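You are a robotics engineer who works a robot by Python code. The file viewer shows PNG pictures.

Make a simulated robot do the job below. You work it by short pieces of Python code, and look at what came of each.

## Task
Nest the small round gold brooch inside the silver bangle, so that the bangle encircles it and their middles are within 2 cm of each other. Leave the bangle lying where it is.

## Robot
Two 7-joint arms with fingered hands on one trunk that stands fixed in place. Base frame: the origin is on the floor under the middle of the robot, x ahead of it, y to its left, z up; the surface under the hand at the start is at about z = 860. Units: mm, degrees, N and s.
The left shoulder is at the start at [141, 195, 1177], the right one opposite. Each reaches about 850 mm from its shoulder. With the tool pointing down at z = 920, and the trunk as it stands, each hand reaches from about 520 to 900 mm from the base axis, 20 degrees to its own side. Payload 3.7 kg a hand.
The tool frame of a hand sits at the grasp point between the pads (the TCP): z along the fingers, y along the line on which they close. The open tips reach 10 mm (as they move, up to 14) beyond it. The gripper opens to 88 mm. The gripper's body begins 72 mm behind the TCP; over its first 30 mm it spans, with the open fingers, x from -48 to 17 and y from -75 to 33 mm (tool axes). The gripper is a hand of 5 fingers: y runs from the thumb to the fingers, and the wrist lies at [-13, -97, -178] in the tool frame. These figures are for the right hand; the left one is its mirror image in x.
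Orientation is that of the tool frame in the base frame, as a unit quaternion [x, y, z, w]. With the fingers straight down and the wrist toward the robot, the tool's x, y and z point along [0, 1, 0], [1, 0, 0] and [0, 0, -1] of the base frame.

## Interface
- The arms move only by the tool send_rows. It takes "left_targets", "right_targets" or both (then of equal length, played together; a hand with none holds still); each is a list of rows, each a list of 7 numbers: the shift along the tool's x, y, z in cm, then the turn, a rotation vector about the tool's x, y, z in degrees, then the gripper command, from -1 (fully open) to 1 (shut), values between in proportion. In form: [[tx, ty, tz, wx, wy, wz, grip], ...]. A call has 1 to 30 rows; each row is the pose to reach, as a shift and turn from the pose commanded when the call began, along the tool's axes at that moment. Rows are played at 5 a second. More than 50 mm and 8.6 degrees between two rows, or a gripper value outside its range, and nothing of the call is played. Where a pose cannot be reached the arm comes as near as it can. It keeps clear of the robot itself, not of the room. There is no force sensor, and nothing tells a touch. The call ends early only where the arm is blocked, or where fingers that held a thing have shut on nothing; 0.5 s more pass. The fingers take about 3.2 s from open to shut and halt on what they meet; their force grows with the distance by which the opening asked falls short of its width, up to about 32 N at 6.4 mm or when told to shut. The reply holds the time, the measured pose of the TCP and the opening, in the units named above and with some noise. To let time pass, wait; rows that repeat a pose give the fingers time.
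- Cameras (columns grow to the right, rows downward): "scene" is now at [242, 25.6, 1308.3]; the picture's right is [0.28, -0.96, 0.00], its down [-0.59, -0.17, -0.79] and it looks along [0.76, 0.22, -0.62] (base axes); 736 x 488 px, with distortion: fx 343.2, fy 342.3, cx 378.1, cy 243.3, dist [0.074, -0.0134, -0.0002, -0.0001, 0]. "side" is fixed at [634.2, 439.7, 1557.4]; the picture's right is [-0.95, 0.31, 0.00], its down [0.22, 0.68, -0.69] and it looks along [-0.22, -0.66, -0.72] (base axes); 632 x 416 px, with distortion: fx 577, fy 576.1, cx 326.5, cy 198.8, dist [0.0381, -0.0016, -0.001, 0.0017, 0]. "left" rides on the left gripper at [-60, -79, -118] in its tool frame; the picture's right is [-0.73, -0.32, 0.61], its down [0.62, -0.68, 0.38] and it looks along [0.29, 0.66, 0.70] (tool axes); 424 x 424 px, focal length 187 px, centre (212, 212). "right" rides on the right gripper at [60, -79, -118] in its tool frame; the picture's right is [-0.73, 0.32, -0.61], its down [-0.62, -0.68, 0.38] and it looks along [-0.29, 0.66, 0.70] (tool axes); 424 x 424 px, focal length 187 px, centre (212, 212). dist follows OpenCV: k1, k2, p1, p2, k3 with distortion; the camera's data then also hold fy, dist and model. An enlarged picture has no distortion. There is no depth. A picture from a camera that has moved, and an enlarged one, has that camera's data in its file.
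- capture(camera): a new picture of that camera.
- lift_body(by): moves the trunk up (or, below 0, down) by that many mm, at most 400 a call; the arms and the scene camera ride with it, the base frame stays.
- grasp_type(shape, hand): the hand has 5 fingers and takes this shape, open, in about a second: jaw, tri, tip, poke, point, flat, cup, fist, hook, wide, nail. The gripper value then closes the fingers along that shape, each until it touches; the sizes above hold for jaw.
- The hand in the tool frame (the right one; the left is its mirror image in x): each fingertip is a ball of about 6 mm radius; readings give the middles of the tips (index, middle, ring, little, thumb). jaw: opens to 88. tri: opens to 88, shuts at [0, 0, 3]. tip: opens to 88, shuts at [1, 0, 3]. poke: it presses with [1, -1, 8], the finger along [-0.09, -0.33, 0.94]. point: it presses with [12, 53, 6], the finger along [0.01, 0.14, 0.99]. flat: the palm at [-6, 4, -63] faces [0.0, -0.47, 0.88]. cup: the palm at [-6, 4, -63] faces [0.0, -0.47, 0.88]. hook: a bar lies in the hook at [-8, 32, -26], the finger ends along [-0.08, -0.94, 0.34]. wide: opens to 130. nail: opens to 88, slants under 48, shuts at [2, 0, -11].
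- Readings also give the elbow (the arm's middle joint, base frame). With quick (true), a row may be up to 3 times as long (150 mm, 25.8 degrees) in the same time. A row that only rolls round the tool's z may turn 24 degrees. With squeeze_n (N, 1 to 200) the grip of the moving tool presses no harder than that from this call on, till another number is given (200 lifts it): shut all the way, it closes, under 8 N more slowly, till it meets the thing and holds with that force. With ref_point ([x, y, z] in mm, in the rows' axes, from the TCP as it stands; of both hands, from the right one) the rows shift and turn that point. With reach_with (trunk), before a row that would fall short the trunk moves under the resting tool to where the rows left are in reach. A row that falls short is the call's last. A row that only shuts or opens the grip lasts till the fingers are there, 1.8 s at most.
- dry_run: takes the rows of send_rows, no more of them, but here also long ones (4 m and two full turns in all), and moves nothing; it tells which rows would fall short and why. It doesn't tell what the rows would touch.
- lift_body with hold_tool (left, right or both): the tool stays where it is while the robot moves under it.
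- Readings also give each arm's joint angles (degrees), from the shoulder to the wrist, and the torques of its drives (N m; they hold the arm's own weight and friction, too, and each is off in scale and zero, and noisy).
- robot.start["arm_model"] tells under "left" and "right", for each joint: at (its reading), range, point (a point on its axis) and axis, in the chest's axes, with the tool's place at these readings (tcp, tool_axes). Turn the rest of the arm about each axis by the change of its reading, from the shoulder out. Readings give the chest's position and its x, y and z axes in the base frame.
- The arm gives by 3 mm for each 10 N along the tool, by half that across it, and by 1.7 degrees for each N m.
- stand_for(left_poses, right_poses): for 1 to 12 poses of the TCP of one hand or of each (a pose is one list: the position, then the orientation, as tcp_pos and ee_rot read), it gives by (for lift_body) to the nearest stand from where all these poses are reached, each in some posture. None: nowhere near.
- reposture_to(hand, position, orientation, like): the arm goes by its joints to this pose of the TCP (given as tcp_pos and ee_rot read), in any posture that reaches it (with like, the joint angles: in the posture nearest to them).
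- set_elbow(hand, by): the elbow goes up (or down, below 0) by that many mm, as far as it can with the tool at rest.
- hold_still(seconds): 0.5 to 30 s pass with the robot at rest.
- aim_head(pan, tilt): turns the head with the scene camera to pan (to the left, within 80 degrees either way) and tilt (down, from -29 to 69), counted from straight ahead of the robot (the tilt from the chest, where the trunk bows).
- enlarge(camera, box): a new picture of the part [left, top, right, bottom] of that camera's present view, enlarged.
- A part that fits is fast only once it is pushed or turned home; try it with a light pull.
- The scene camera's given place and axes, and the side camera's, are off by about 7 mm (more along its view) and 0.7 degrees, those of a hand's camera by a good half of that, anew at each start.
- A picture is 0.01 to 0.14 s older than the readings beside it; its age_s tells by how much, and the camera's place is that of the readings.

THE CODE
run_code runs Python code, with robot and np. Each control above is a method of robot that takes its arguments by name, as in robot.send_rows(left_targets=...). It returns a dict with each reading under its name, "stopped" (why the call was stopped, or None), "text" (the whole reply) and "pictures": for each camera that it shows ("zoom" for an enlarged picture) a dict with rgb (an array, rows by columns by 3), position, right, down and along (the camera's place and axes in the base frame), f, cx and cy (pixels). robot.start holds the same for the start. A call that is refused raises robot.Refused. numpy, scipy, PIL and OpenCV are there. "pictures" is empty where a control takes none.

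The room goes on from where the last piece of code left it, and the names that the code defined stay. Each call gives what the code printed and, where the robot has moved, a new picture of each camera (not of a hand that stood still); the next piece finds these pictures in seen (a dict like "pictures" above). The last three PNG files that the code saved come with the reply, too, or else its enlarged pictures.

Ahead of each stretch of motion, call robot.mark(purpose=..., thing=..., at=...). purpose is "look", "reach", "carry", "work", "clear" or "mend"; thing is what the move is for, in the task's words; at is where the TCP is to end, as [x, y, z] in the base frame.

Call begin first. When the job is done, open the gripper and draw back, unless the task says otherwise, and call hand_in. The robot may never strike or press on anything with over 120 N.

Request:
begin()

```text
The code runs in /workdir/runs/start0.
clock: 0.0
left_tcp_pos: [519.8, 237.0, 1102.5]
left_ee_rot: [0.707, 0.707, 0.0, 0.0]
left_gripper_width: 87.7
left_shape: jaw
left_fingertips: [[-5.2, 48.9, 1.8], [9.4, 49.9, 3.0], [23.0, 50.1, -0.8], [35.4, 46.7, -15.6], [0.7, -49.7, 1.0]]
left_joint angles: [68.9, 50.7, -18.4, 134.1, 60.6, -115.0, 48.9]
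left_joint torques: [11.3, 4.83, 5.18, -0.31, -0.26, 0.32, 0.03]
left_elbow: [326.5, 444.8, 1061.9]
right_tcp_pos: [517.9, -192.0, 1134.3]
right_ee_rot: [0.708, 0.706, 0.0, 0.0]
right_gripper_width: 87.8
right_shape: jaw
right_fingertips: [[4.9, 49.0, 2.2], [-8.9, 49.5, 3.6], [-23.2, 51.3, -0.1], [-35.5, 48.1, -15.8], [0.3, -50.1, 1.0]]
right_joint angles: [91.9, 54.0, -41.4, 133.2, -110.1, 109.9, -117.0]
right_joint torques: [12.26, 1.29, 5.76, -0.4, -0.37, -0.33, 0.08]
right_elbow: [345.9, -452.6, 1141.9]
trunk travel left (down, up): [-198.0, 217.0]
chest position: [121.6, -1.1, 1184.7]
chest axes: [[0.9524, -0.0002, -0.3049], [0.0002, 1.0, 0.0], [0.3049, -0.0001, 0.9524]]
head pan, tilt: [16.1, 38.1]
at 0 s; pictures: scene, right, left, side
```

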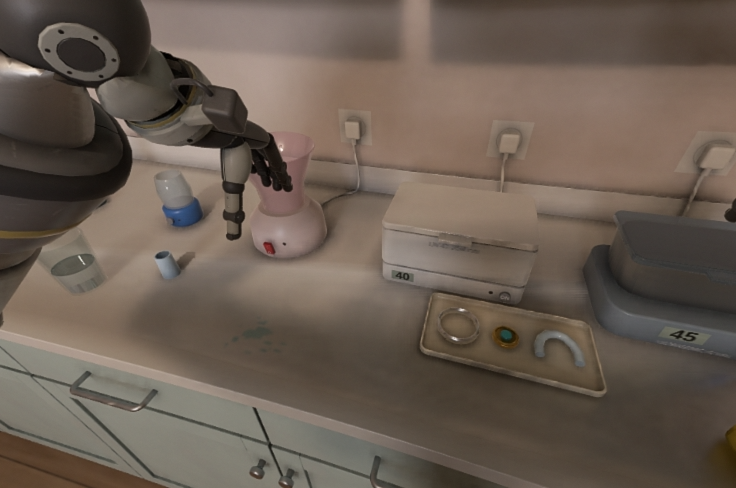

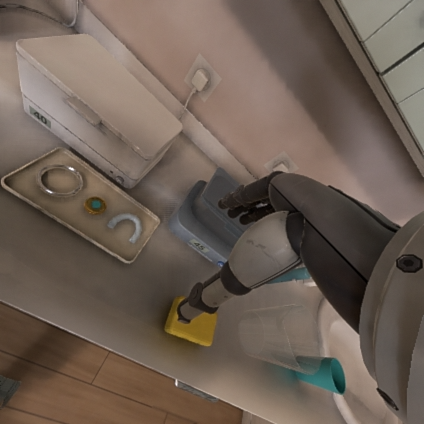

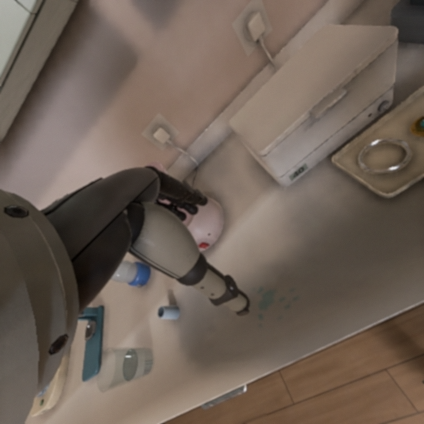

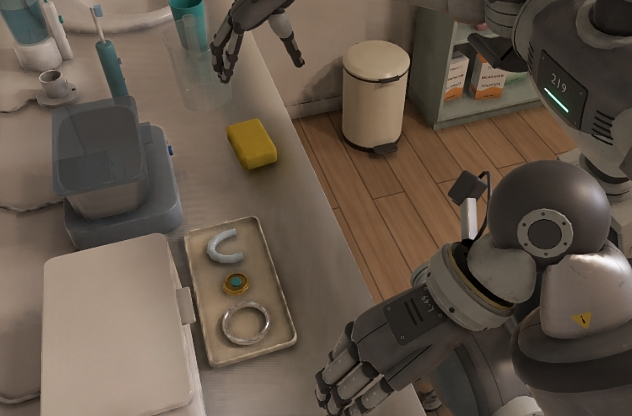

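```python
from PIL import Image
import json
print(robot.start.keys())
print(robot.start['arm_model'])
for k,v in robot.start['pictures'].items():
    print(k,{a:b for a,b in v.items() if a!='rgb'})
z1=robot.enlarge(camera='scene',box=[420,280,560,380])['pictures']['zoom']
z2=robot.enlarge(camera='side',box=[190,255,300,365])['pictures']['zoom']
z3=robot.enlarge(camera='right',box=[25,145,125,245])['pictures']['zoom']
for z in (z1,z2,z3): print(z['rgb'].shape,{a:b for a,b in z.items() if a!='rgb'})
```

```text
dict_keys(['stopped', 'text', 'clock', 'left_tcp_pos', 'left_ee_rot', 'left_gripper_width', 'left_shape', 'left_fingertips', 'left_joint angles', 'left_joint torques', 'left_elbow', 'right_tcp_pos', 'right_ee_rot', 'right_gripper_width', 'right_shape', 'right_fingertips', 'right_joint angles', 'right_joint torques', 'right_elbow', 'trunk travel left (down, up)', 'chest position', 'chest axes', 'head pan, tilt', 'pictures', 'arm_model'])
{'left': {'at': [68.89, 50.72, -18.45, 134.12, 60.6, -115.03, 48.89], 'range': [[-66.0, 170.0], [-23.0, 147.0], [-147.0, 147.0], [2.0, 144.0], [-164.0, 164.0], [-115.0, 115.0], [-172.0, 172.0]], 'point': [[20.0, 125.0, 0.0], [20.0, 195.0, 0.0], [79.0, 272.3, -22.8], [233.7, 446.6, -52.0], [258.1, 392.0, 31.6], [257.7, 249.4, 184.2], [302.6, 249.4, 152.5]], 'axis': [[0.0, -1.0, 0.0], [0.3602, 0.0, 0.9329], [-0.5906, -0.7741, 0.228], [0.571, -0.6006, -0.5597], [0.0018, 0.6827, -0.7307], [-0.4349, -0.6575, -0.6153], [-0.8167, 0.0001, 0.5771]], 'slides': [False, False, False, False, False, False, False], 'tcp': [404.2, 236.8, 44.4], 'tool_axes': [[0.0001, 1.0, 0.0001], [0.9524, -0.0002, 0.3049], [0.3049, 0.0, -0.9524]]}, 'right': {'at': [91.93, 53.98, -41.43, 133.16, -110.1, 109.92, -116.99], 'range': [[-66.0, 170.0], [-23.0, 147.0], [-147.0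, 147.0], [2.0, 144.0], [-164.0, 164.0], [-115.0, 115.0], [-172.0, 172.0]], 'point': [[20.0, -125.0, 0.0], [20.0, -195.0, 0.0], [78.7, -275.8, 2.0], [230.9, -452.5, 29.6], [251.2, -379.9, 99.5], [244.9, -205.1, 213.6], [289.8, -205.1, 181.8]], 'axis': [[0.0, -1.0, 0.0], [0.0337, 0.0, -0.9994], [0.5877, -0.8088, 0.0198], [-0.6284, -0.4409, 0.6409], [-0.0303, 0.8371, 0.5462], [-0.514, 0.4556, -0.7268], [0.8163, -0.0005, -0.5776]], 'slides': [False, False, False, False, False, False, False], 'tcp': [391.3, -192.5, 73.7], 'tool_axes': [[0.0015, 1.0, 0.0013], [0.9526, -0.0018, 0.3043], [0.3043, 0.0007, -0.9526]]}}
scene {'position': array([ 242. ,   25.6, 1308.3]), 'right': array([ 0.2763, -0.9611,  0.    ]), 'down': array([-0.5936, -0.1707, -0.7864]), 'along': array([ 0.7558,  0.2173, -0.6177]), 'f': 343.2, 'cx': 378.1, 'cy': 243.3, 'fy': 342.3, 'dist': array([ 0.074 , -0.0134, -0.0002, -0.0001,  0.    ]), 'model': 'radial', 'age_s': 0.039}
right {'position': array([ 436.7, -133.2, 1251.3]), 'right': array([ 0.3214, -0.7275,  0.6062]), 'down': array([-0.6819, -0.622 , -0.385 ]), 'along': array([ 0.6571, -0.2895, -0.696 ]), 'f': 187.3, 'cx': 212.0, 'cy': 212.0, 'age_s': 0.045}
left {'position': array([ 441.1,  176.2, 1220.2]), 'right': array([-0.3223, -0.725 , -0.6087]), 'down': array([-0.6822,  0.6237, -0.3817]), 'along': array([ 0.6564,  0.2923, -0.6956]), 'f': 187.3, 'cx': 212.0, 'cy': 212.0, 'age_s': 0.036}
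side {'position': array([ 634.2,  439.7, 1557.4]), 'right': array([-0.9507,  0.3101,  0.    ]), 'down': array([ 0.2234,  0.6848, -0.6937]), 'along': array([-0.2151, -0.6595, -0.7203]), 'f': 577.0, 'cx': 326.5, 'cy': 198.8, 'fy': 576.1, 'dist': array([ 0.0381, -0.0016, -0.001 ,  0.0017,  0.    ]), 'model': 'radial', 'age_s': 0.021}
(486, 736, 3) {'position': array([ 242. ,   25.6, 1308.3]), 'right': array([ 0.2763, -0.9611,  0.    ]), 'down': array([-0.5936, -0.1707, -0.7864]), 'along': array([ 0.7558,  0.2173, -0.6177]), 'f': 1681.1, 'cx': -170.4, 'cy': -177.1, 'age_s': 0.039}
(415, 632, 3) {'position': array([ 634.2,  439.7, 1557.4]), 'right': array([-0.9507,  0.3101,  0.    ]), 'down': array([ 0.2234,  0.6848, -0.6937]), 'along': array([-0.2151, -0.6595, -0.7203]), 'f': 2180.7, 'cx': 623.7, 'cy': -212.8, 'age_s': 0.021}
(424, 424, 3) {'position': array([ 436.7, -133.2, 1251.3]), 'right': array([ 0.3214, -0.7275,  0.6062]), 'down': array([-0.6819, -0.622 , -0.385 ]), 'along': array([ 0.6571, -0.2895, -0.696 ]), 'f': 794.0, 'cx': 792.9, 'cy': 284.1, 'age_s': 0.045}
at 0 s; pictures: 002_zoom.png, 003_zoom.png, 004_zoom.png
```

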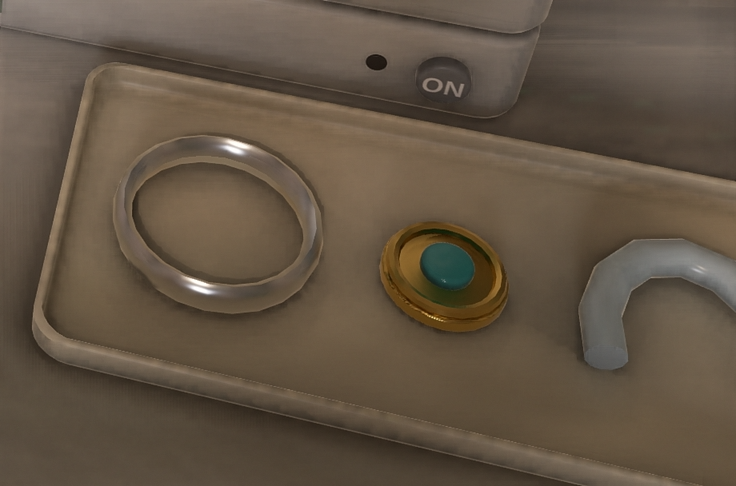

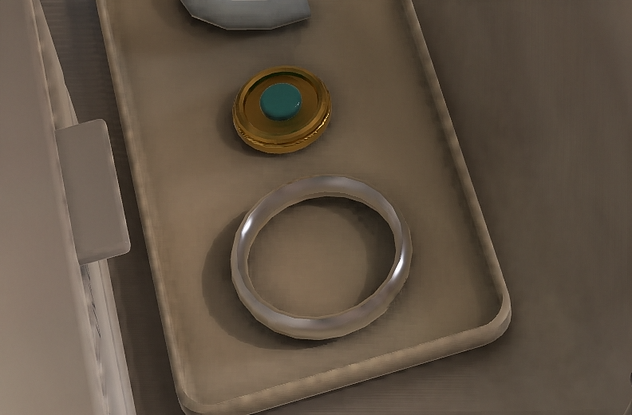

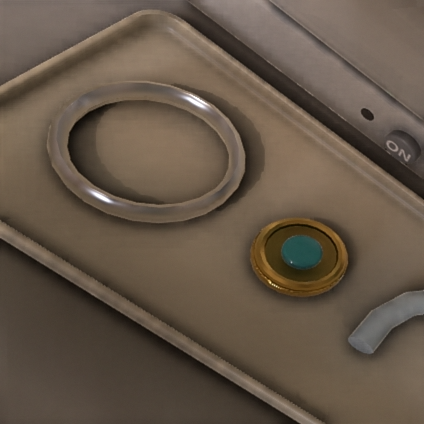

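```python
import cv2
def ray(c,u,v):
    if 'dist' in c:
        K=np.array([[c['f'],0,c['cx']],[0,c['fy'],c['cy']],[0,0,1]])
        x,y=cv2.undistortPoints(np.array([[[u,v]]],float),K,np.array(c['dist']))[0,0]
    else:
        x=(u-c['cx'])/c['f'];y=(v-c['cy'])/c['f']
    d=np.array(c['right'])*x+np.array(c['down'])*y+np.array(c['along'])
    return np.array(c['position'],float),d/np.linalg.norm(d)
def tri(obs):
    A=np.zeros((3,3));b=np.zeros(3);R=[ray(*o) for o in obs]
    for p,d in R:
        M=np.eye(3)-np.outer(d,d);A+=M;b+=M@p
    x=np.linalg.solve(A,b)
    return x.round(1),[round(float(np.linalg.norm(np.cross(x-p,d))),1) for p,d in R]
def onz(c,u,v,z):
    p,d=ray(c,u,v);return p+d*(z-p[2])/d[2]
def proj(c,P):
    q=np.array(P,float)-c['position']
    x=q@c['right']/(q@c['along']);y=q@c['down']/(q@c['along'])
    if 'dist' in c:
        k=c['dist'];r2=x*x+y*y;s=1+k[0]*r2+k[1]*r2*r2
        return np.array([x*s*c['f']+c['cx'],y*s*c['fy']+c['cy']]).T
    return np.array([x*c['f']+c['cx'],y*c['f']+c['cy']]).T
print('gem',tri([(z1,447,265),(z2,281,99),(z3,301,251)]))
print('bangle',tri([(z1,218,223),(z2,321,256),(z3,146,151)]))
for z in (865,870,875):
  print(z,[onz(*o,z).round(1) for o in [(z1,447,265),(z2,281,99),(z3,301,251)]])
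  print(z,[onz(*o,z).round(1) for o in [(z1,218,223),(z2,321,256),(z3,146,151)]])
z4=robot.enlarge(camera='left',box=[324,100,424,200])['pictures']['zoom']
z5=robot.enlarge(camera='scene',box=[370,170,630,400])['pictures']['zoom']
z6=robot.enlarge(camera='side',box=[130,200,330,400])['pictures']['zoom']
```

```text
gem (array([607.2, -67.3, 878.7]), [1.1, 1.6, 1.1])
bangle (array([607. ,   2.5, 874.8]), [1.4, 1.0, 0.6])
865 [array([619. , -71.5, 865. ]), array([605.7, -76. , 865. ]), array([614.7, -64.7, 865. ])]
865 [array([6.156e+02, 6.000e-01, 8.650e+02]), array([606.2,  -2.6, 865. ]), array([611.6,   6.7, 865. ])]
870 [array([614.7, -70.4, 870. ]), array([605.9, -72.2, 870. ]), array([612.4, -65.6, 870. ])]
870 [array([611.4,   0.9, 870. ]), array([6.064e+02, 6.000e-01, 8.700e+02]), array([609.3,   4.9, 870. ])]
875 [array([610.5, -69.3, 875. ]), array([606.1, -68.5, 875. ]), array([610.1, -66.5, 875. ])]
875 [array([607.2,   1.2, 875. ]), array([606.6,   3.8, 875. ]), array([607.1,   3.1, 875. ])]
at 0 s; pictures: 005_zoom.png, 006_zoom.png, 007_zoom.png
```

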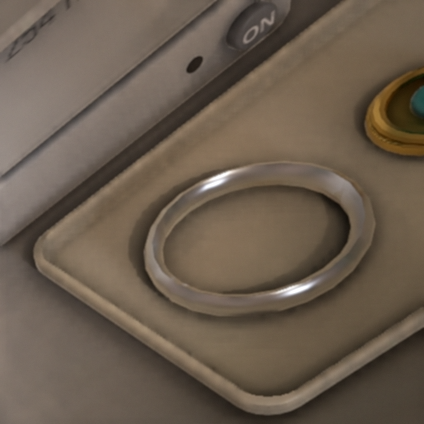

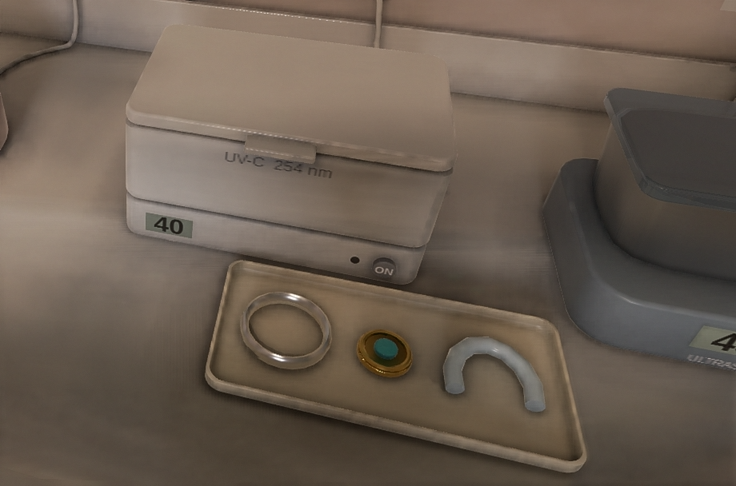

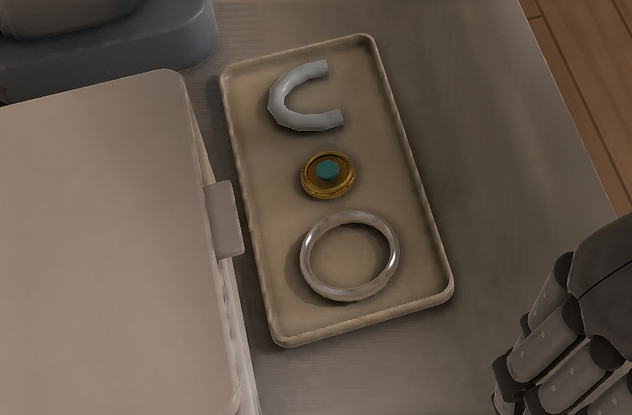

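```python
print('tray corners')
print(tri([(z5,236,262),(z6,280,346),(z4,38,250),(z3,150,12)]))
print(tri([(z5,208,376),(z6,451,292)]))
print(tri([(z5,582,463),(z6,369,37)]))
print(tri([(z5,550,322),(z6,222,70)]))
print('lid corner',tri([(z5,450,161),(z6,178,72)]))
print('tab',tri([(z5,316,152),(z6,231,181)]),tri([(z5,245,144),(z6,243,252)]))
print('led',tri([(z1,376,62),(z3,367,115),(z4,194,64)]))
print('bangle outer',np.linalg.norm(onz(z2,231,262,874)-onz(z2,412,250,874)),'inner',np.linalg.norm(onz(z2,248,262,874)-onz(z2,395,250,874)))
print('brooch',np.linalg.norm(onz(z2,232,113,874)-onz(z2,332,106,874)))
print('guard',tri([(z5,454,388),(z6,342,118)]),onz(z6,310,131,872),onz(z6,280,122,872))
b1=robot.enlarge(camera='scene',box=[476,317,536,357])['pictures']['zoom']
b2=robot.enlarge(camera='side',box=[206,264,266,304])['pictures']['zoom']
b3=robot.enlarge(camera='right',box=[75,185,115,225])['pictures']['zoom']
```

```text
tray corners
(array([664. ,  50.6, 874.2]), [3.9, 3.4, 3.3, 1.6])
(array([551.4,  49.7, 875.3]), [0.9, 0.9])
(array([ 551.4, -183.8,  875.2]), [3.2, 3.2])
(array([ 663.2, -182.3,  878.2]), [2.9, 2.9])
lid corner (array([684.4, -84.6, 992.2]), [2.3, 2.3])
tab (array([666.5,   6.2, 993. ]), [3.8, 3.8]) (array([667.2,  54.6, 990.2]), [2.5, 2.5])
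led (array([688.8, -41.8, 879. ]), [2.9, 2.3, 2.1])
bangle outer 64.95409533655828 inner 52.74315019982052
brooch 37.873115585484356
guard (array([ 587.7, -112.3,  874.6]), [2.2, 2.2]) [ 611.04330389 -107.27240565  872.        ] [ 630.00899479 -122.01875676  872.        ]
at 0 s; pictures: 008_zoom.png, 009_zoom.png, 010_zoom.png
```

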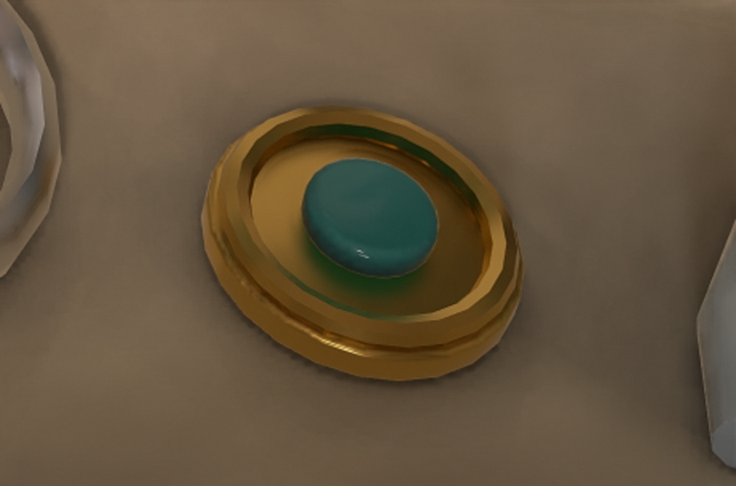

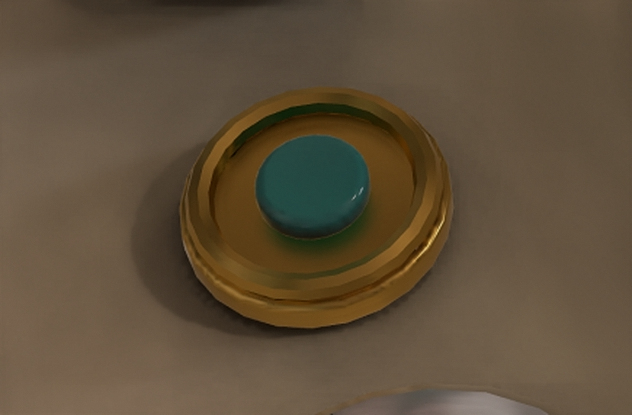

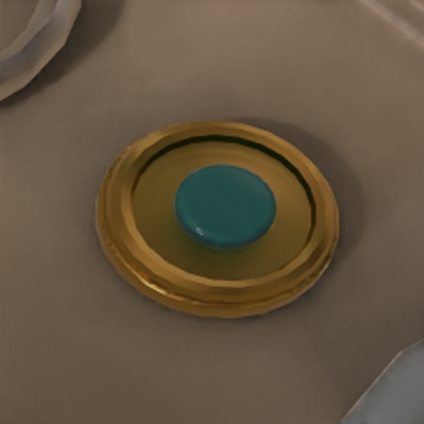

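```python
from scipy.spatial.transform import Rotation as Rot
def rect(c,P,half=40,s=8):
    P=np.array(P,float);d=P-c['position'];d/=np.linalg.norm(d)
    r=np.cross(d,[0,0,1.]);r/=np.linalg.norm(r);dn=np.cross(d,r)
    n=int(2*half*s);g=(np.arange(n)-n/2)/s
    X,Y=np.meshgrid(g,g)
    Q=P+X.reshape(-1,1)*r+Y.reshape(-1,1)*dn
    uv=proj(c,Q).reshape(n,n,2).astype(np.float32)
    im=cv2.remap(np.ascontiguousarray(c['rgb']),uv[...,0],uv[...,1],cv2.INTER_CUBIC)
    print('elev',np.degrees(np.arcsin(-d[2])).round(1),'right',r.round(3))
    return im
g1=robot.enlarge(camera='scene',box=[424,302,494,350])['pictures']['zoom']
g2=robot.enlarge(camera='side',box=[205,296,287,350])['pictures']['zoom']
B=[607,-67.3,874]
Image.fromarray(np.hstack([rect(c,B,25,10) for c in (b1,b2,b3)])).save('rb.png')
G=[607,2.5,874.8]
Image.fromarray(np.hstack([rect(c,G,40,6.25) for c in (g1,g2,z3)])).save('rg.png')
R0=Rot.from_quat(robot.start['right_ee_rot']);P0=np.array(robot.start['right_tcp_pos'],float)
def row(P0,R0,P,R,g):
    return list(R0.inv().apply(np.array(P,float)-P0)/10)+list((R0.inv()*R).as_rotvec(degrees=True))+[g]
Rd=Rot.from_matrix(np.array([[0,1,0],[1,0,0],[0,0,-1.]]).T)
for yaw in (0,15,30):
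    Ry=Rot.from_euler('z',yaw,degrees=True)*Rd
    print(yaw,robot.dry_run(right_targets=[row(P0,R0,p,Ry,-0.3) for p in ([600,-67,930],[607,-67,875],[607,-67,910],[607,2,910],[607,2,880],[590,0,1000])])['text'])
```

```text
elev 49.1 right [-0.247 -0.969  0.   ]
elev 53.4 right [-0.999  0.054  0.   ]
elev 64.2 right [ 0.361 -0.933  0.   ]
elev 49.8 right [-0.063 -0.998  0.   ]
elev 57.3 right [-0.998  0.062  0.   ]
elev 60.0 right [ 0.623 -0.782  0.   ]
0 every row is in reach
right fingertips at the last pose, as now bent (base frame): [[637.0, 5.0, 998.0], [639.0, -9.0, 997.0], [639.0, -23.0, 1000.0], [637.0, -36.0, 1016.0], [538.0, 0.0, 999.0]]
15 every row is in reach
right fingertips at the last pose, as now bent (base frame): [[635.0, 17.0, 998.0], [639.0, 4.0, 997.0], [643.0, -10.0, 1000.0], [644.0, -23.0, 1016.0], [540.0, -13.0, 999.0]]
30 every row is in reach
right fingertips at the last pose, as now bent (base frame): [[628.0, 29.0, 998.0], [636.0, 17.0, 997.0], [643.0, 5.0, 1000.0], [648.0, -7.0, 1016.0], [545.0, -25.0, 999.0]]
at 0 s; pictures: scene, side, rb.png, rg.png
```

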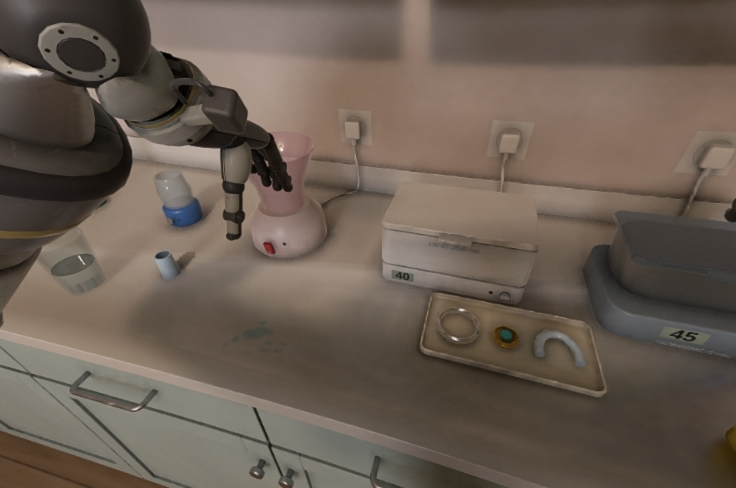

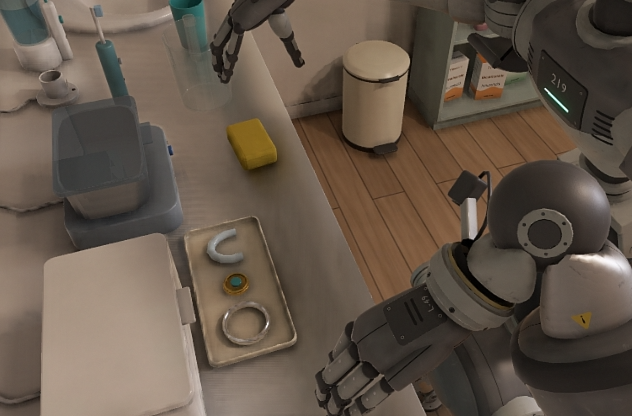

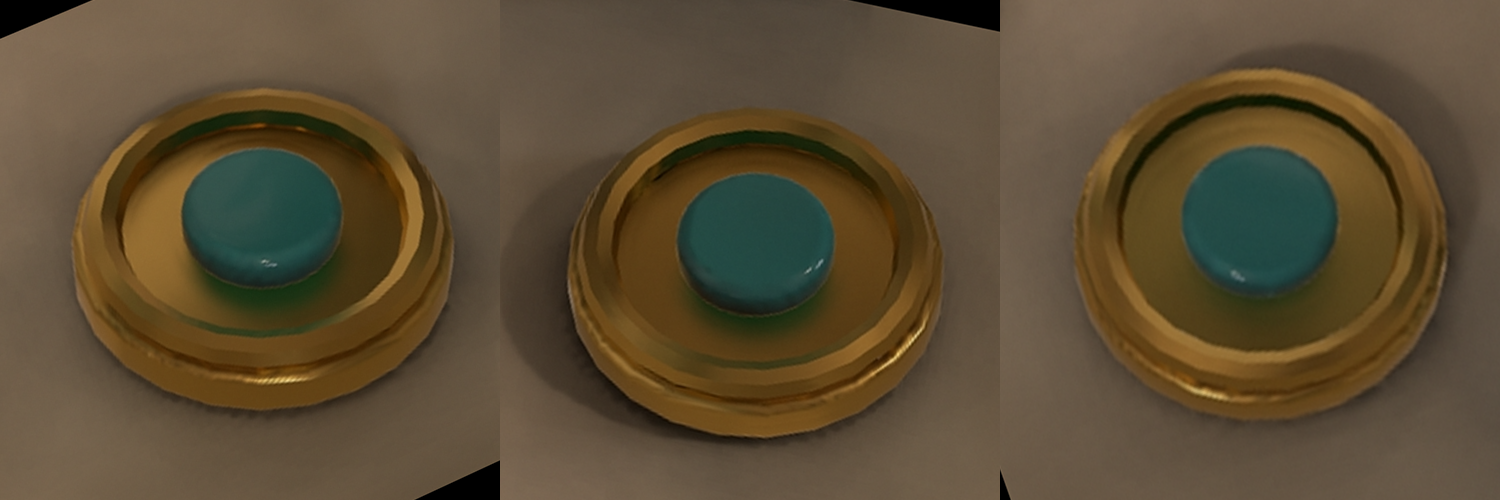

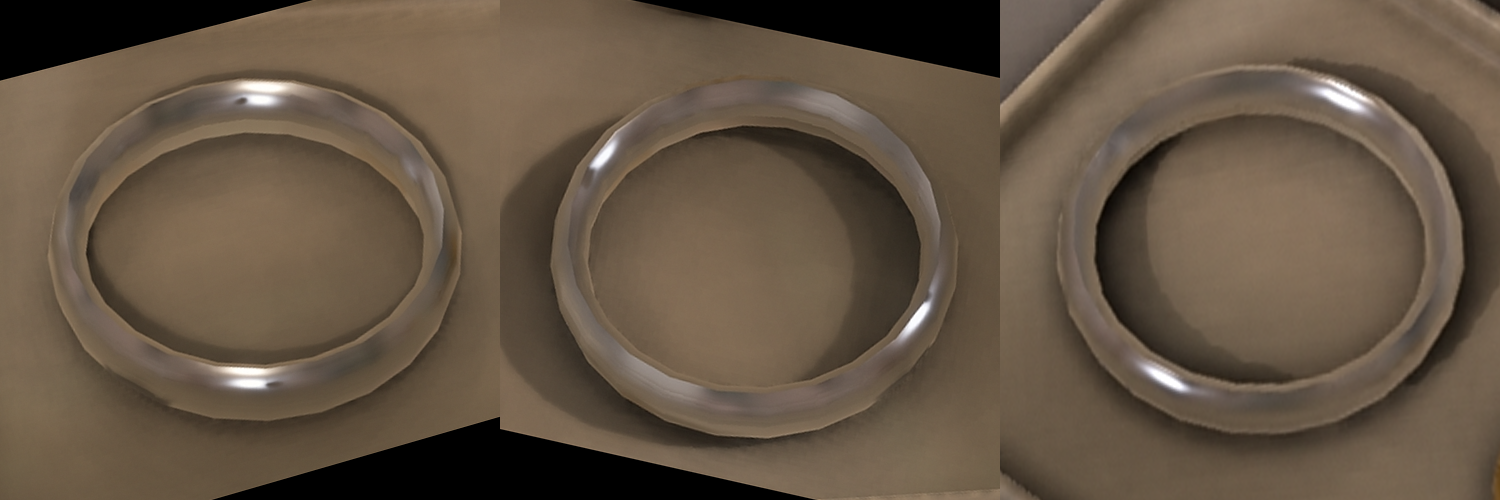

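```python
robot.mark(purpose='reach',thing='small round gold brooch',at=[607,-65,880])
r=robot.grasp_type(shape='tri',hand='right')
print(r['text'])
```

```text
clock: 0.9
left_tcp_pos: [519.8, 237.1, 1102.6]
left_ee_rot: [0.707, 0.707, 0.0, 0.0]
left_gripper_width: 87.7
left_shape: jaw
left_fingertips: [[-5.2, 48.9, 1.8], [9.4, 49.9, 3.0], [23.0, 50.1, -0.8], [35.4, 46.7, -15.6], [0.7, -49.7, 1.0]]
left_joint angles: [68.9, 50.7, -18.4, 134.1, 60.6, -115.0, 48.9]
left_joint torques: [11.14, 4.74, 5.13, 0.02, -0.32, 0.29, 0.05]
left_elbow: [326.5, 444.8, 1061.9]
right_tcp_pos: [517.9, -191.9, 1134.3]
right_ee_rot: [0.708, 0.706, 0.0, 0.0]
right_gripper_width: 86.6
right_shape: tri
right_fingertips: [[6.6, 48.9, 2.2], [-6.4, 50.3, 3.0], [-21.0, -5.6, -41.8], [-31.5, -7.9, -46.4], [0.3, -50.1, 1.0]]
right_joint angles: [91.9, 54.0, -41.4, 133.2, -110.1, 109.9, -117.0]
right_joint torques: [12.23, 1.03, 5.74, -0.42, -0.37, -0.33, 0.08]
right_elbow: [345.9, -452.6, 1141.9]
trunk travel left (down, up): [-198.0, 217.0]
chest position: [121.6, -1.1, 1184.7]
chest axes: [[0.9524, 0.0, -0.3049], [0.0, 1.0, 0.0], [0.3049, 0.0, 0.9524]]
head pan, tilt: [16.1, 38.1]
at 1 s; pictures: scene, side
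```

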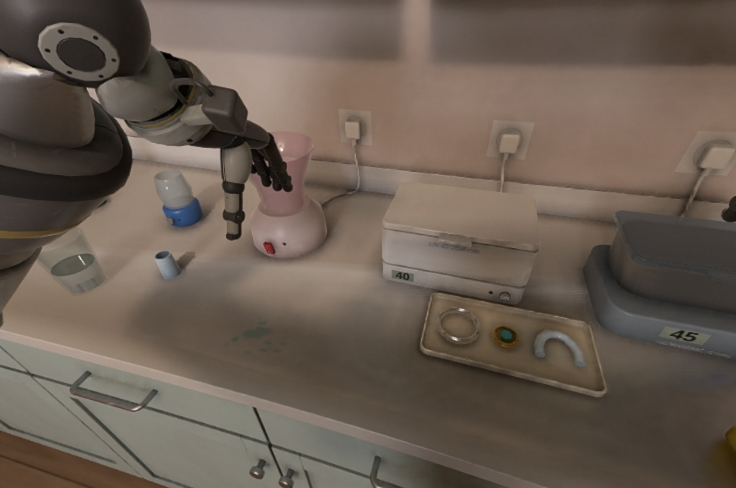

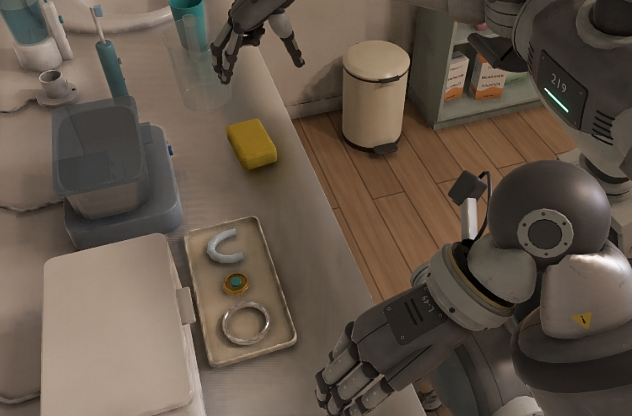

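```python
Pc=P0.copy();Rc=R0
def gv(w): return 1-2*w/88.
def go(pts,gs,Rs=None,**kw):
    global Pc,Rc
    if Rs is None: Rs=[Rc]*len(pts)
    if np.isscalar(gs): gs=[gs]*len(pts)
    rows=[[float(x) for x in row(Pc,Rc,p,R,g)] for p,R,g in zip(pts,Rs,gs)]
    r=robot.send_rows(right_targets=rows,**kw)
    Pc=np.array(pts[-1],float);Rc=Rs[-1]
    print('stopped',r['stopped'])
    for k in ('clock','right_tcp_pos','right_ee_rot','right_gripper_width','right_fingertips','right_joint angles','right_joint torques','right_elbow','chest position'): print(k,r[k])
    return r
def bez(C,ts):
    out=[]
    for t in ts:
        Q=np.array(C,float)
        while len(Q)>1: Q=Q[:-1]*(1-t)+Q[1:]*t
        out.append(Q[0])
    return out
def ease(n):
    t=np.arange(1,n+1)/n;return (1-np.cos(np.pi*t))/2
ts=ease(14)
pts=bez([Pc,[595,-75,1020],[607,-67,915]],ts)
rv=(Rc.inv()*Rd).as_rotvec()
Rs=[Rc*Rot.from_rotvec(rv*t) for t in ts]
gs=[-1+(gv(54)+1)*min(1,(i+1)/10) for i in range(14)]
r=go(pts,gs,Rs)
```

```text
stopped None
clock 4.2
right_tcp_pos [606.1, -66.4, 915.0]
right_ee_rot [0.708, 0.706, 0.0, -0.001]
right_gripper_width 53.2
right_fingertips [[8.1, 32.3, 3.0], [-7.7, 32.9, 2.6], [-21.3, -6.2, -46.6], [-30.5, -7.3, -50.9], [0.1, -34.3, 2.2]]
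right_joint angles [82.2, 36.0, -75.0, 115.2, -144.6, 87.6, -106.5]
right_joint torques [15.64, 1.0, 7.51, 3.04, -0.39, -0.27, 0.05]
right_elbow [402.9, -365.5, 1058.5]
chest position [122.1, -1.1, 1184.2]
at 4 s; pictures: scene, right, side
```

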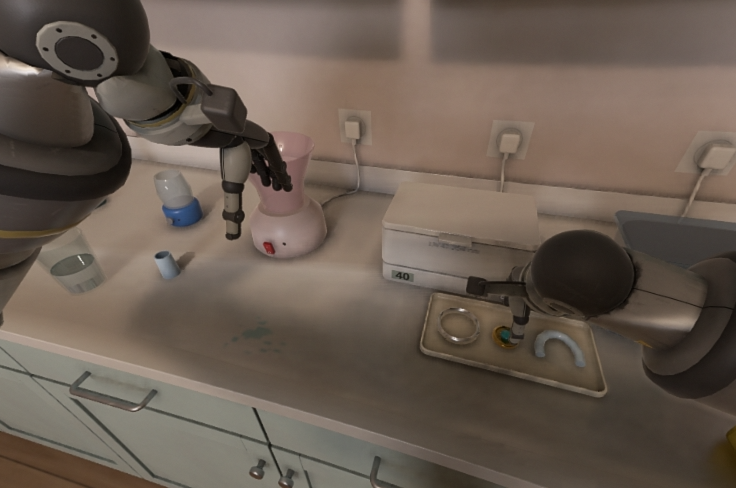

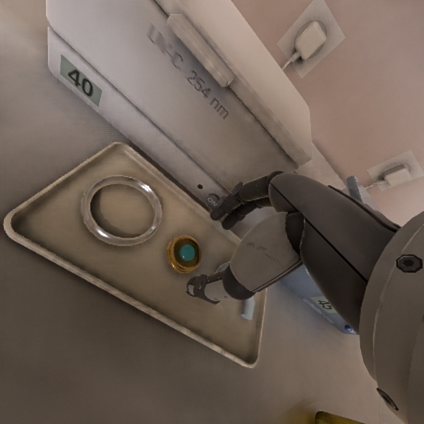

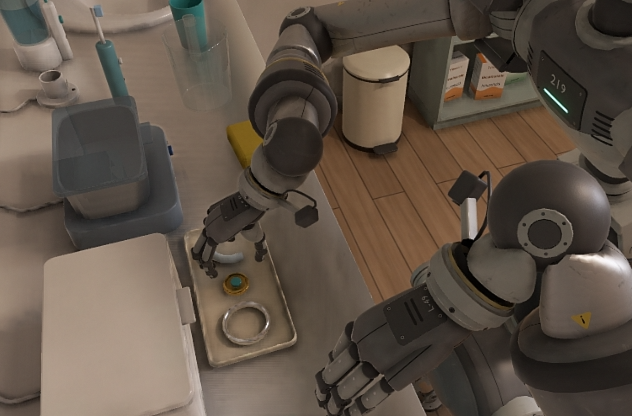

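```python
def tips(r):
    return np.array(r['right_tcp_pos'])+Rot.from_quat(r['right_ee_rot']).apply(np.array(r['right_fingertips']))
def over(c,T,name,sc=1.5,extra=()):
    im=cv2.resize(np.ascontiguousarray(c['rgb']),None,fx=sc,fy=sc,interpolation=cv2.INTER_CUBIC)
    im=(255*(im/255.)**0.7).astype(np.uint8)
    for P in T:
        uv=proj(c,P);rad=6*c['f']/((P-c['position'])@c['along'])
        cv2.circle(im,tuple(int(round(x)) for x in uv*sc),int(round(rad*sc)),(0,255,0),1)
    for P in extra:
        uv=proj(c,P);cv2.drawMarker(im,tuple(int(round(x)) for x in uv*sc),(255,0,0),cv2.MARKER_CROSS,8,1)
    Image.fromarray(im).save(name)
r1=r
T1=tips(r1)[[0,1,4]];print(T1)
h1=robot.enlarge(camera='scene',box=[470,295,560,355])['pictures']['zoom']
h2=robot.enlarge(camera='side',box=[185,237,285,303])['pictures']['zoom']
h3=robot.enlarge(camera='right',box=[145,190,265,310])['pictures']['zoom']
h4=robot.enlarge(camera='right',box=[70,160,170,260])['pictures']['zoom']
for c,n in ((h1,'a.png'),(h2,'b.png'),(h3,'c.png')):
    over(c,T1,n,2,[[607.2,-67.3,878.7]]);print([ (proj(c,P)*2).round() for P in T1], (2*proj(c,[607.2,-67.3,878.7])).round())
```

```text
[[638.41852294 -58.38713065 911.96569614]
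 [638.97437334 -74.18931491 912.34252922]
 [571.79734721 -66.19988927 912.84872897]]
[array([568., 136.]), array([744., 164.]), array([664., 717.])] [586. 640.]
[array([331., 503.]), array([300., 392.]), array([909., 294.])] [630. 547.]
[array([493., 164.]), array([581., 233.]), array([346., 671.])] [317. 457.]
at 4 s; pictures: a.png, b.png, c.png
```

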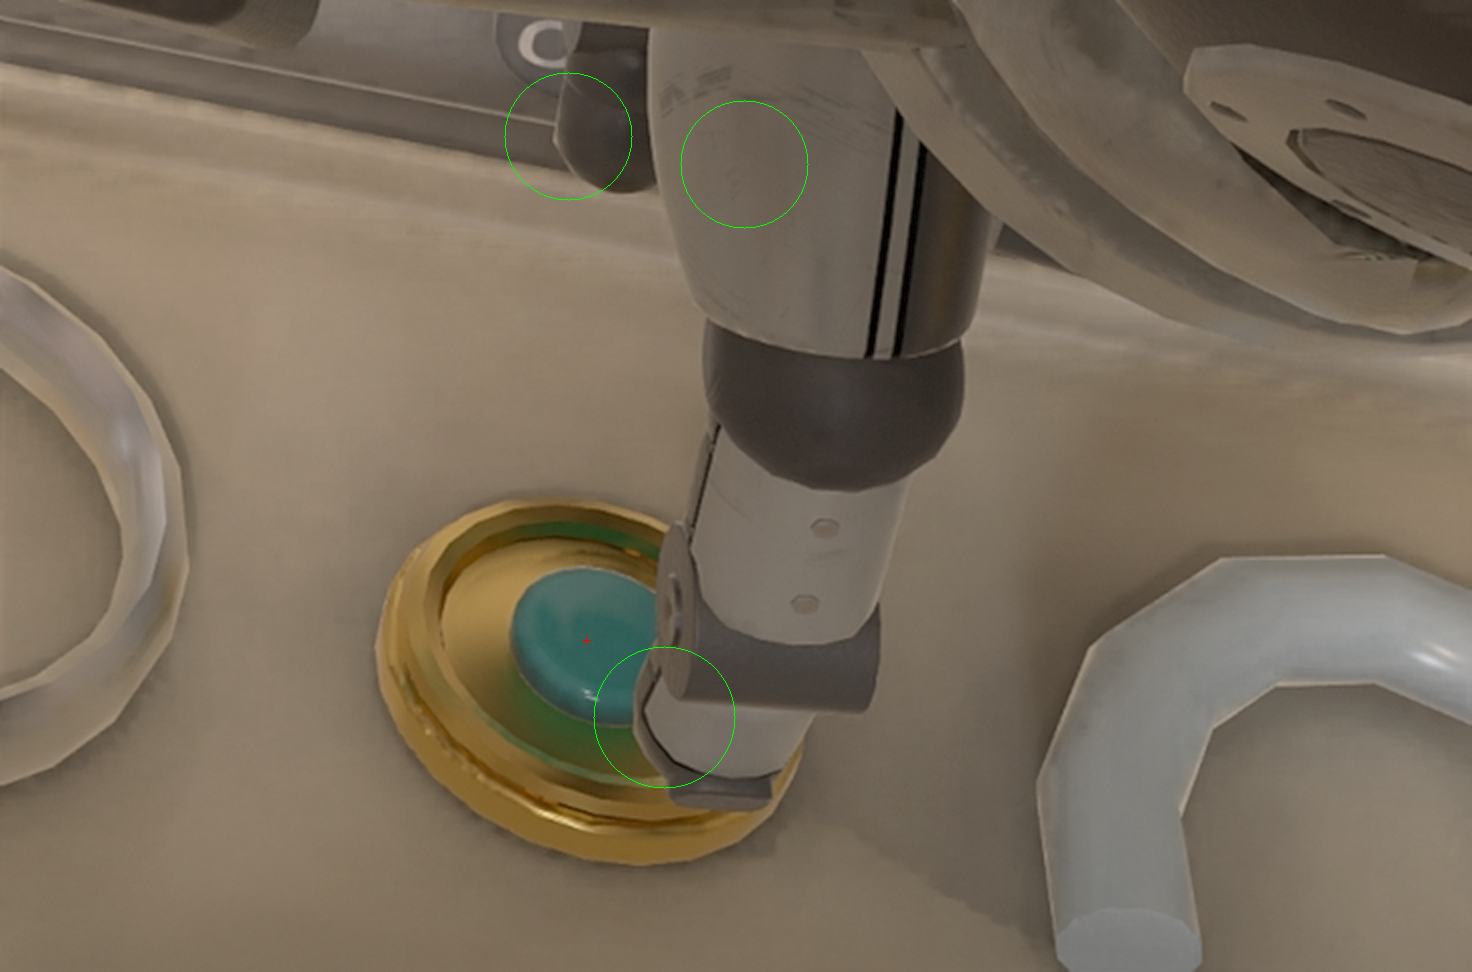

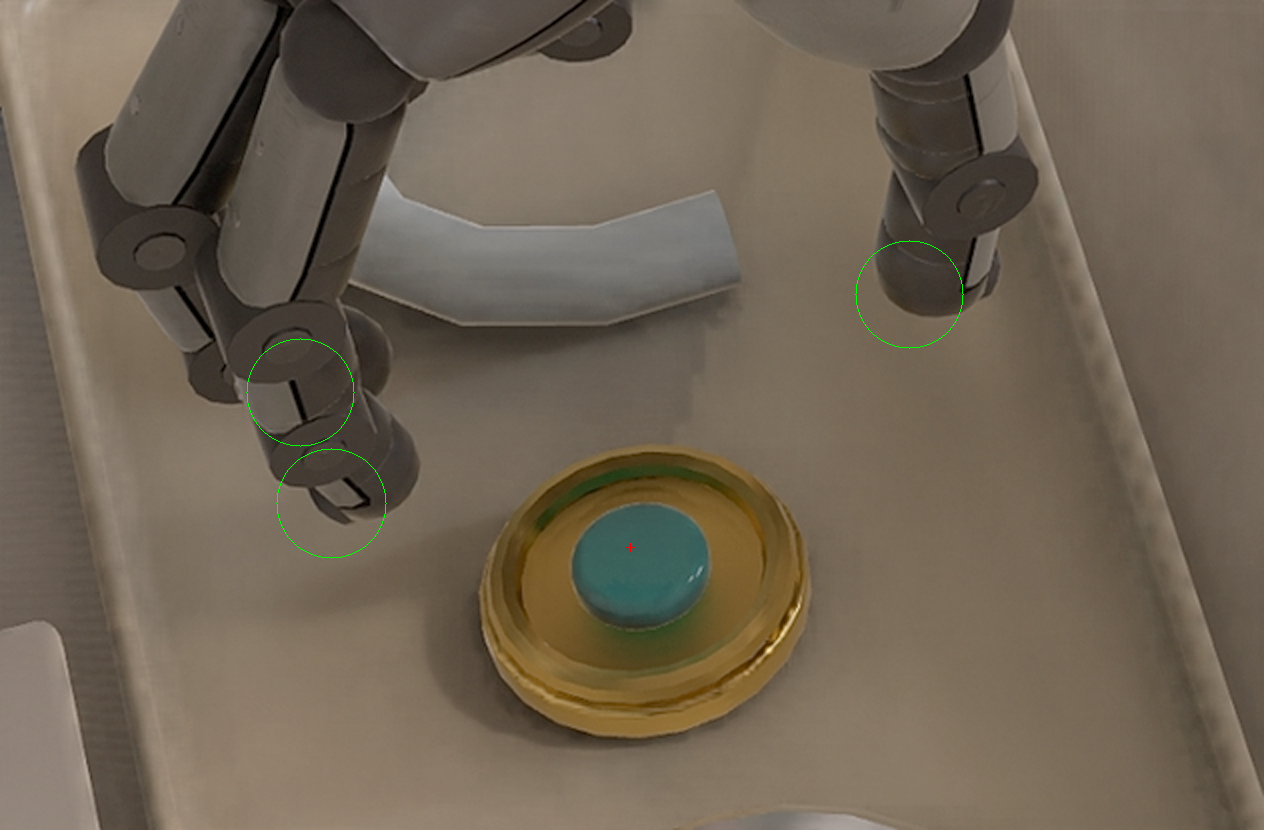

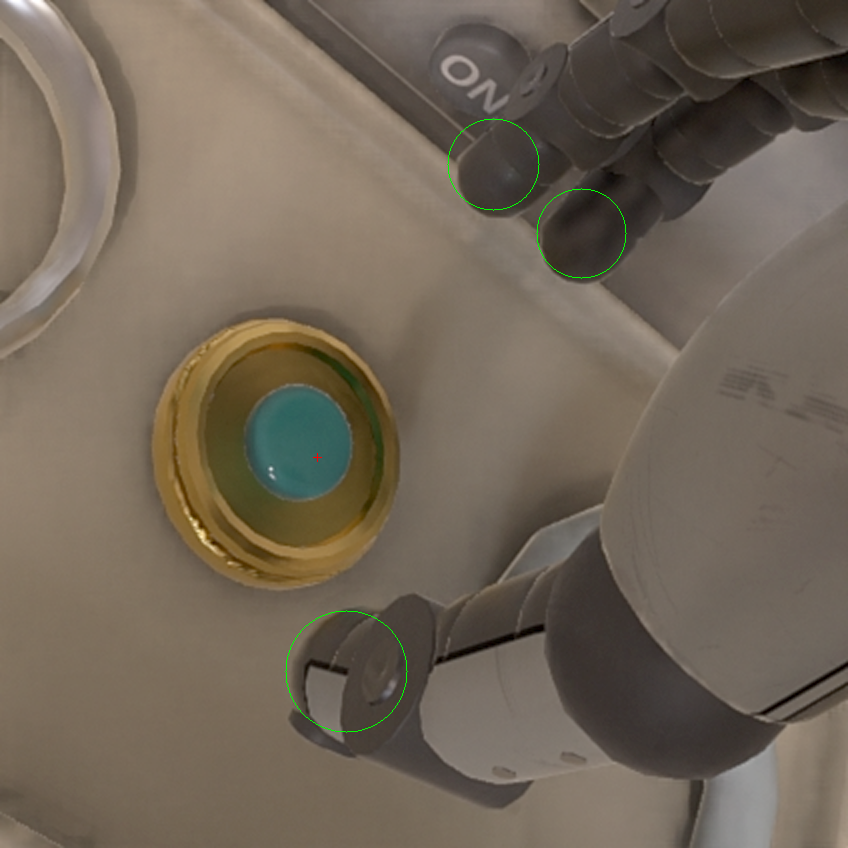

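```python
def shift(c,du,dv,P):
    d=(P-c['position'])@c['along']
    return -(np.array(c['right'])*du+np.array(c['down'])*dv)*d/c['f']
def cor(c,s):
    c=dict(c);c['position']=np.array(c['position'])+s;return c
M=T1.mean(0)
s1=shift(h1,27,-4,M);s2=shift(h2,16.5,-19,M);s3=shift(h3,4.5,2.5,M)
print(s1,s2,s3)
def gem(c):
    hsv=cv2.cvtColor(np.ascontiguousarray(c['rgb']),cv2.COLOR_RGB2HSV)
    m=((hsv[...,0]>72)&(hsv[...,0]<100)&(hsv[...,1]>60)).astype(np.uint8)
    cs,_=cv2.findContours(m,cv2.RETR_EXTERNAL,cv2.CHAIN_APPROX_NONE)
    e=cv2.fitEllipse(max(cs,key=cv2.contourArea));return e[0]
print(gem(b1),gem(h2),gem(h3),gem(b3))
o1=(cor(b1,s1),*gem(b1));o2=(cor(h2,s2),*gem(h2));o3=(cor(h3,s3),*gem(h3));o4=(cor(b3,s3),*gem(b3))
print('all',tri([o1,o2,o3]),'12',tri([o1,o2]),'23',tri([o2,o3]),'13',tri([o1,o3]),'34',tri([o3,o4]))
print('bangle',tri([(cor(z1,s1),218,223),(cor(z2,s2),321,256)]))
Image.fromarray(np.hstack([rect(c,[609,7,875],40,6.25) for c in (cor(g1,s1),cor(g2,s2),cor(h4,s3))])).save('rg.png')
Image.fromarray(np.hstack([rect(c,[609,-62,874],25,10) for c in (cor(b1,s1),cor(b2,s2),cor(h3,s3))])).save('rb.png')
```

```text
[-1.78802751  4.59073461 -0.57159314] [ 4.41435749  1.74848746 -2.91917707] [ 0.06309333  1.1728652  -0.43076511]
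(370.18707275390625, 216.53895568847656) (320.69525146484375, 281.1669006347656) (149.0843963623047, 221.14425659179688) (224.3639373779297, 205.9297332763672)
all (array([610.6, -65.4, 872.1]), [0.3, 0.3, 0.2]) 12 (array([610.6, -65.6, 872.1]), [0.3, 0.3]) 23 (array([610.6, -65.2, 872.6]), [0.2, 0.2]) 13 (array([611.4, -65.6, 870.9]), [0.0, 0.0]) 34 (array([611.2, -65.4, 871.7]), [0.2, 0.2])
bangle (array([610.5,   4.8, 869.3]), [0.9, 0.9])
elev 49.5 right [-0.063 -0.998  0.   ]
elev 57.3 right [-0.998  0.068  0.   ]
elev 61.4 right [ 0.132 -0.991  0.   ]
elev 48.8 right [-0.243 -0.97   0.   ]
elev 53.5 right [-0.998  0.059  0.   ]
elev 57.0 right [-0.566 -0.825  0.   ]
at 4 s; pictures: rg.png, rb.png
```

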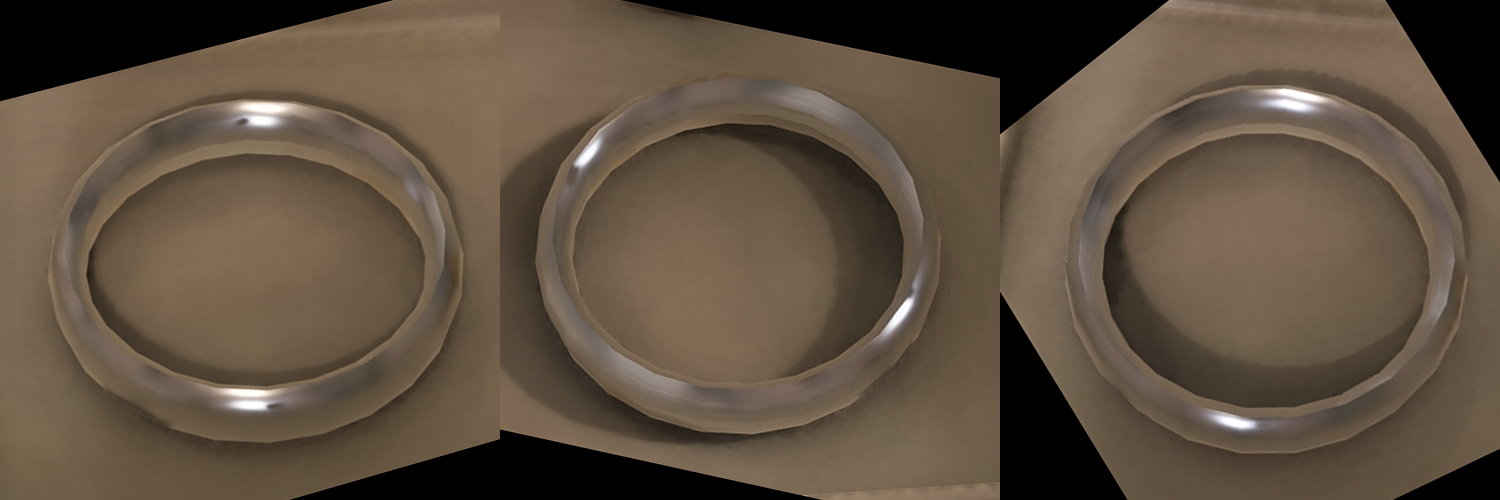

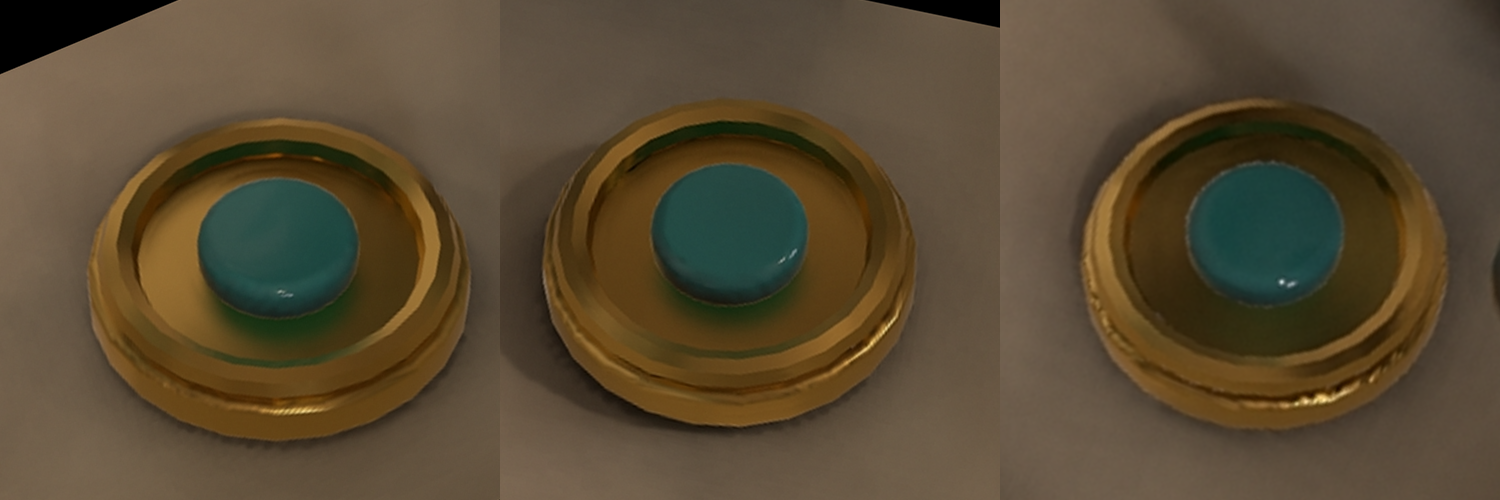

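```python
robot.mark(purpose='reach',thing='small round gold brooch',at=[611,-66,874])
pts=bez([Pc,[611.3,-66.1,897],[611.3,-66.1,874]],ease(6))
r2=go(pts,gv(54))
T2=tips(r2)[[0,1,4]];print(T2)
h1=cor(robot.enlarge(camera='scene',box=[465,305,555,365])['pictures']['zoom'],s1)
h2=cor(robot.enlarge(camera='side',box=[190,252,280,312])['pictures']['zoom'],s2)
h3=cor(robot.enlarge(camera='right',box=[145,190,265,310])['pictures']['zoom'],s3)
for c,n in ((h1,'a.png'),(h2,'b.png'),(h3,'c.png')):
    over(c,T2,n,2,[[610.6,-65.4,872.1]])
```

```text
stopped None
clock 5.8
right_tcp_pos [610.7, -65.4, 874.8]
right_ee_rot [0.708, 0.706, 0.001, -0.001]
right_gripper_width 53.2
right_fingertips [[8.1, 32.3, 3.0], [-7.7, 32.9, 2.6], [-21.3, -6.2, -46.6], [-30.5, -7.3, -50.9], [0.1, -34.3, 2.2]]
right_joint angles [79.0, 35.5, -77.5, 111.7, -148.7, 83.0, -106.0]
right_joint torques [15.18, 0.8, 7.22, 3.06, -0.47, -0.27, 0.09]
right_elbow [396.0, -365.1, 1044.8]
chest position [122.1, -1.1, 1184.2]
[[643.02279639 -57.38294992 871.82279639]
 [643.57809667 -73.18565232 872.17809667]
 [576.40042893 -65.19674803 872.60042893]]
at 6 s; pictures: scene, right, side, a.png, b.png, c.png
```

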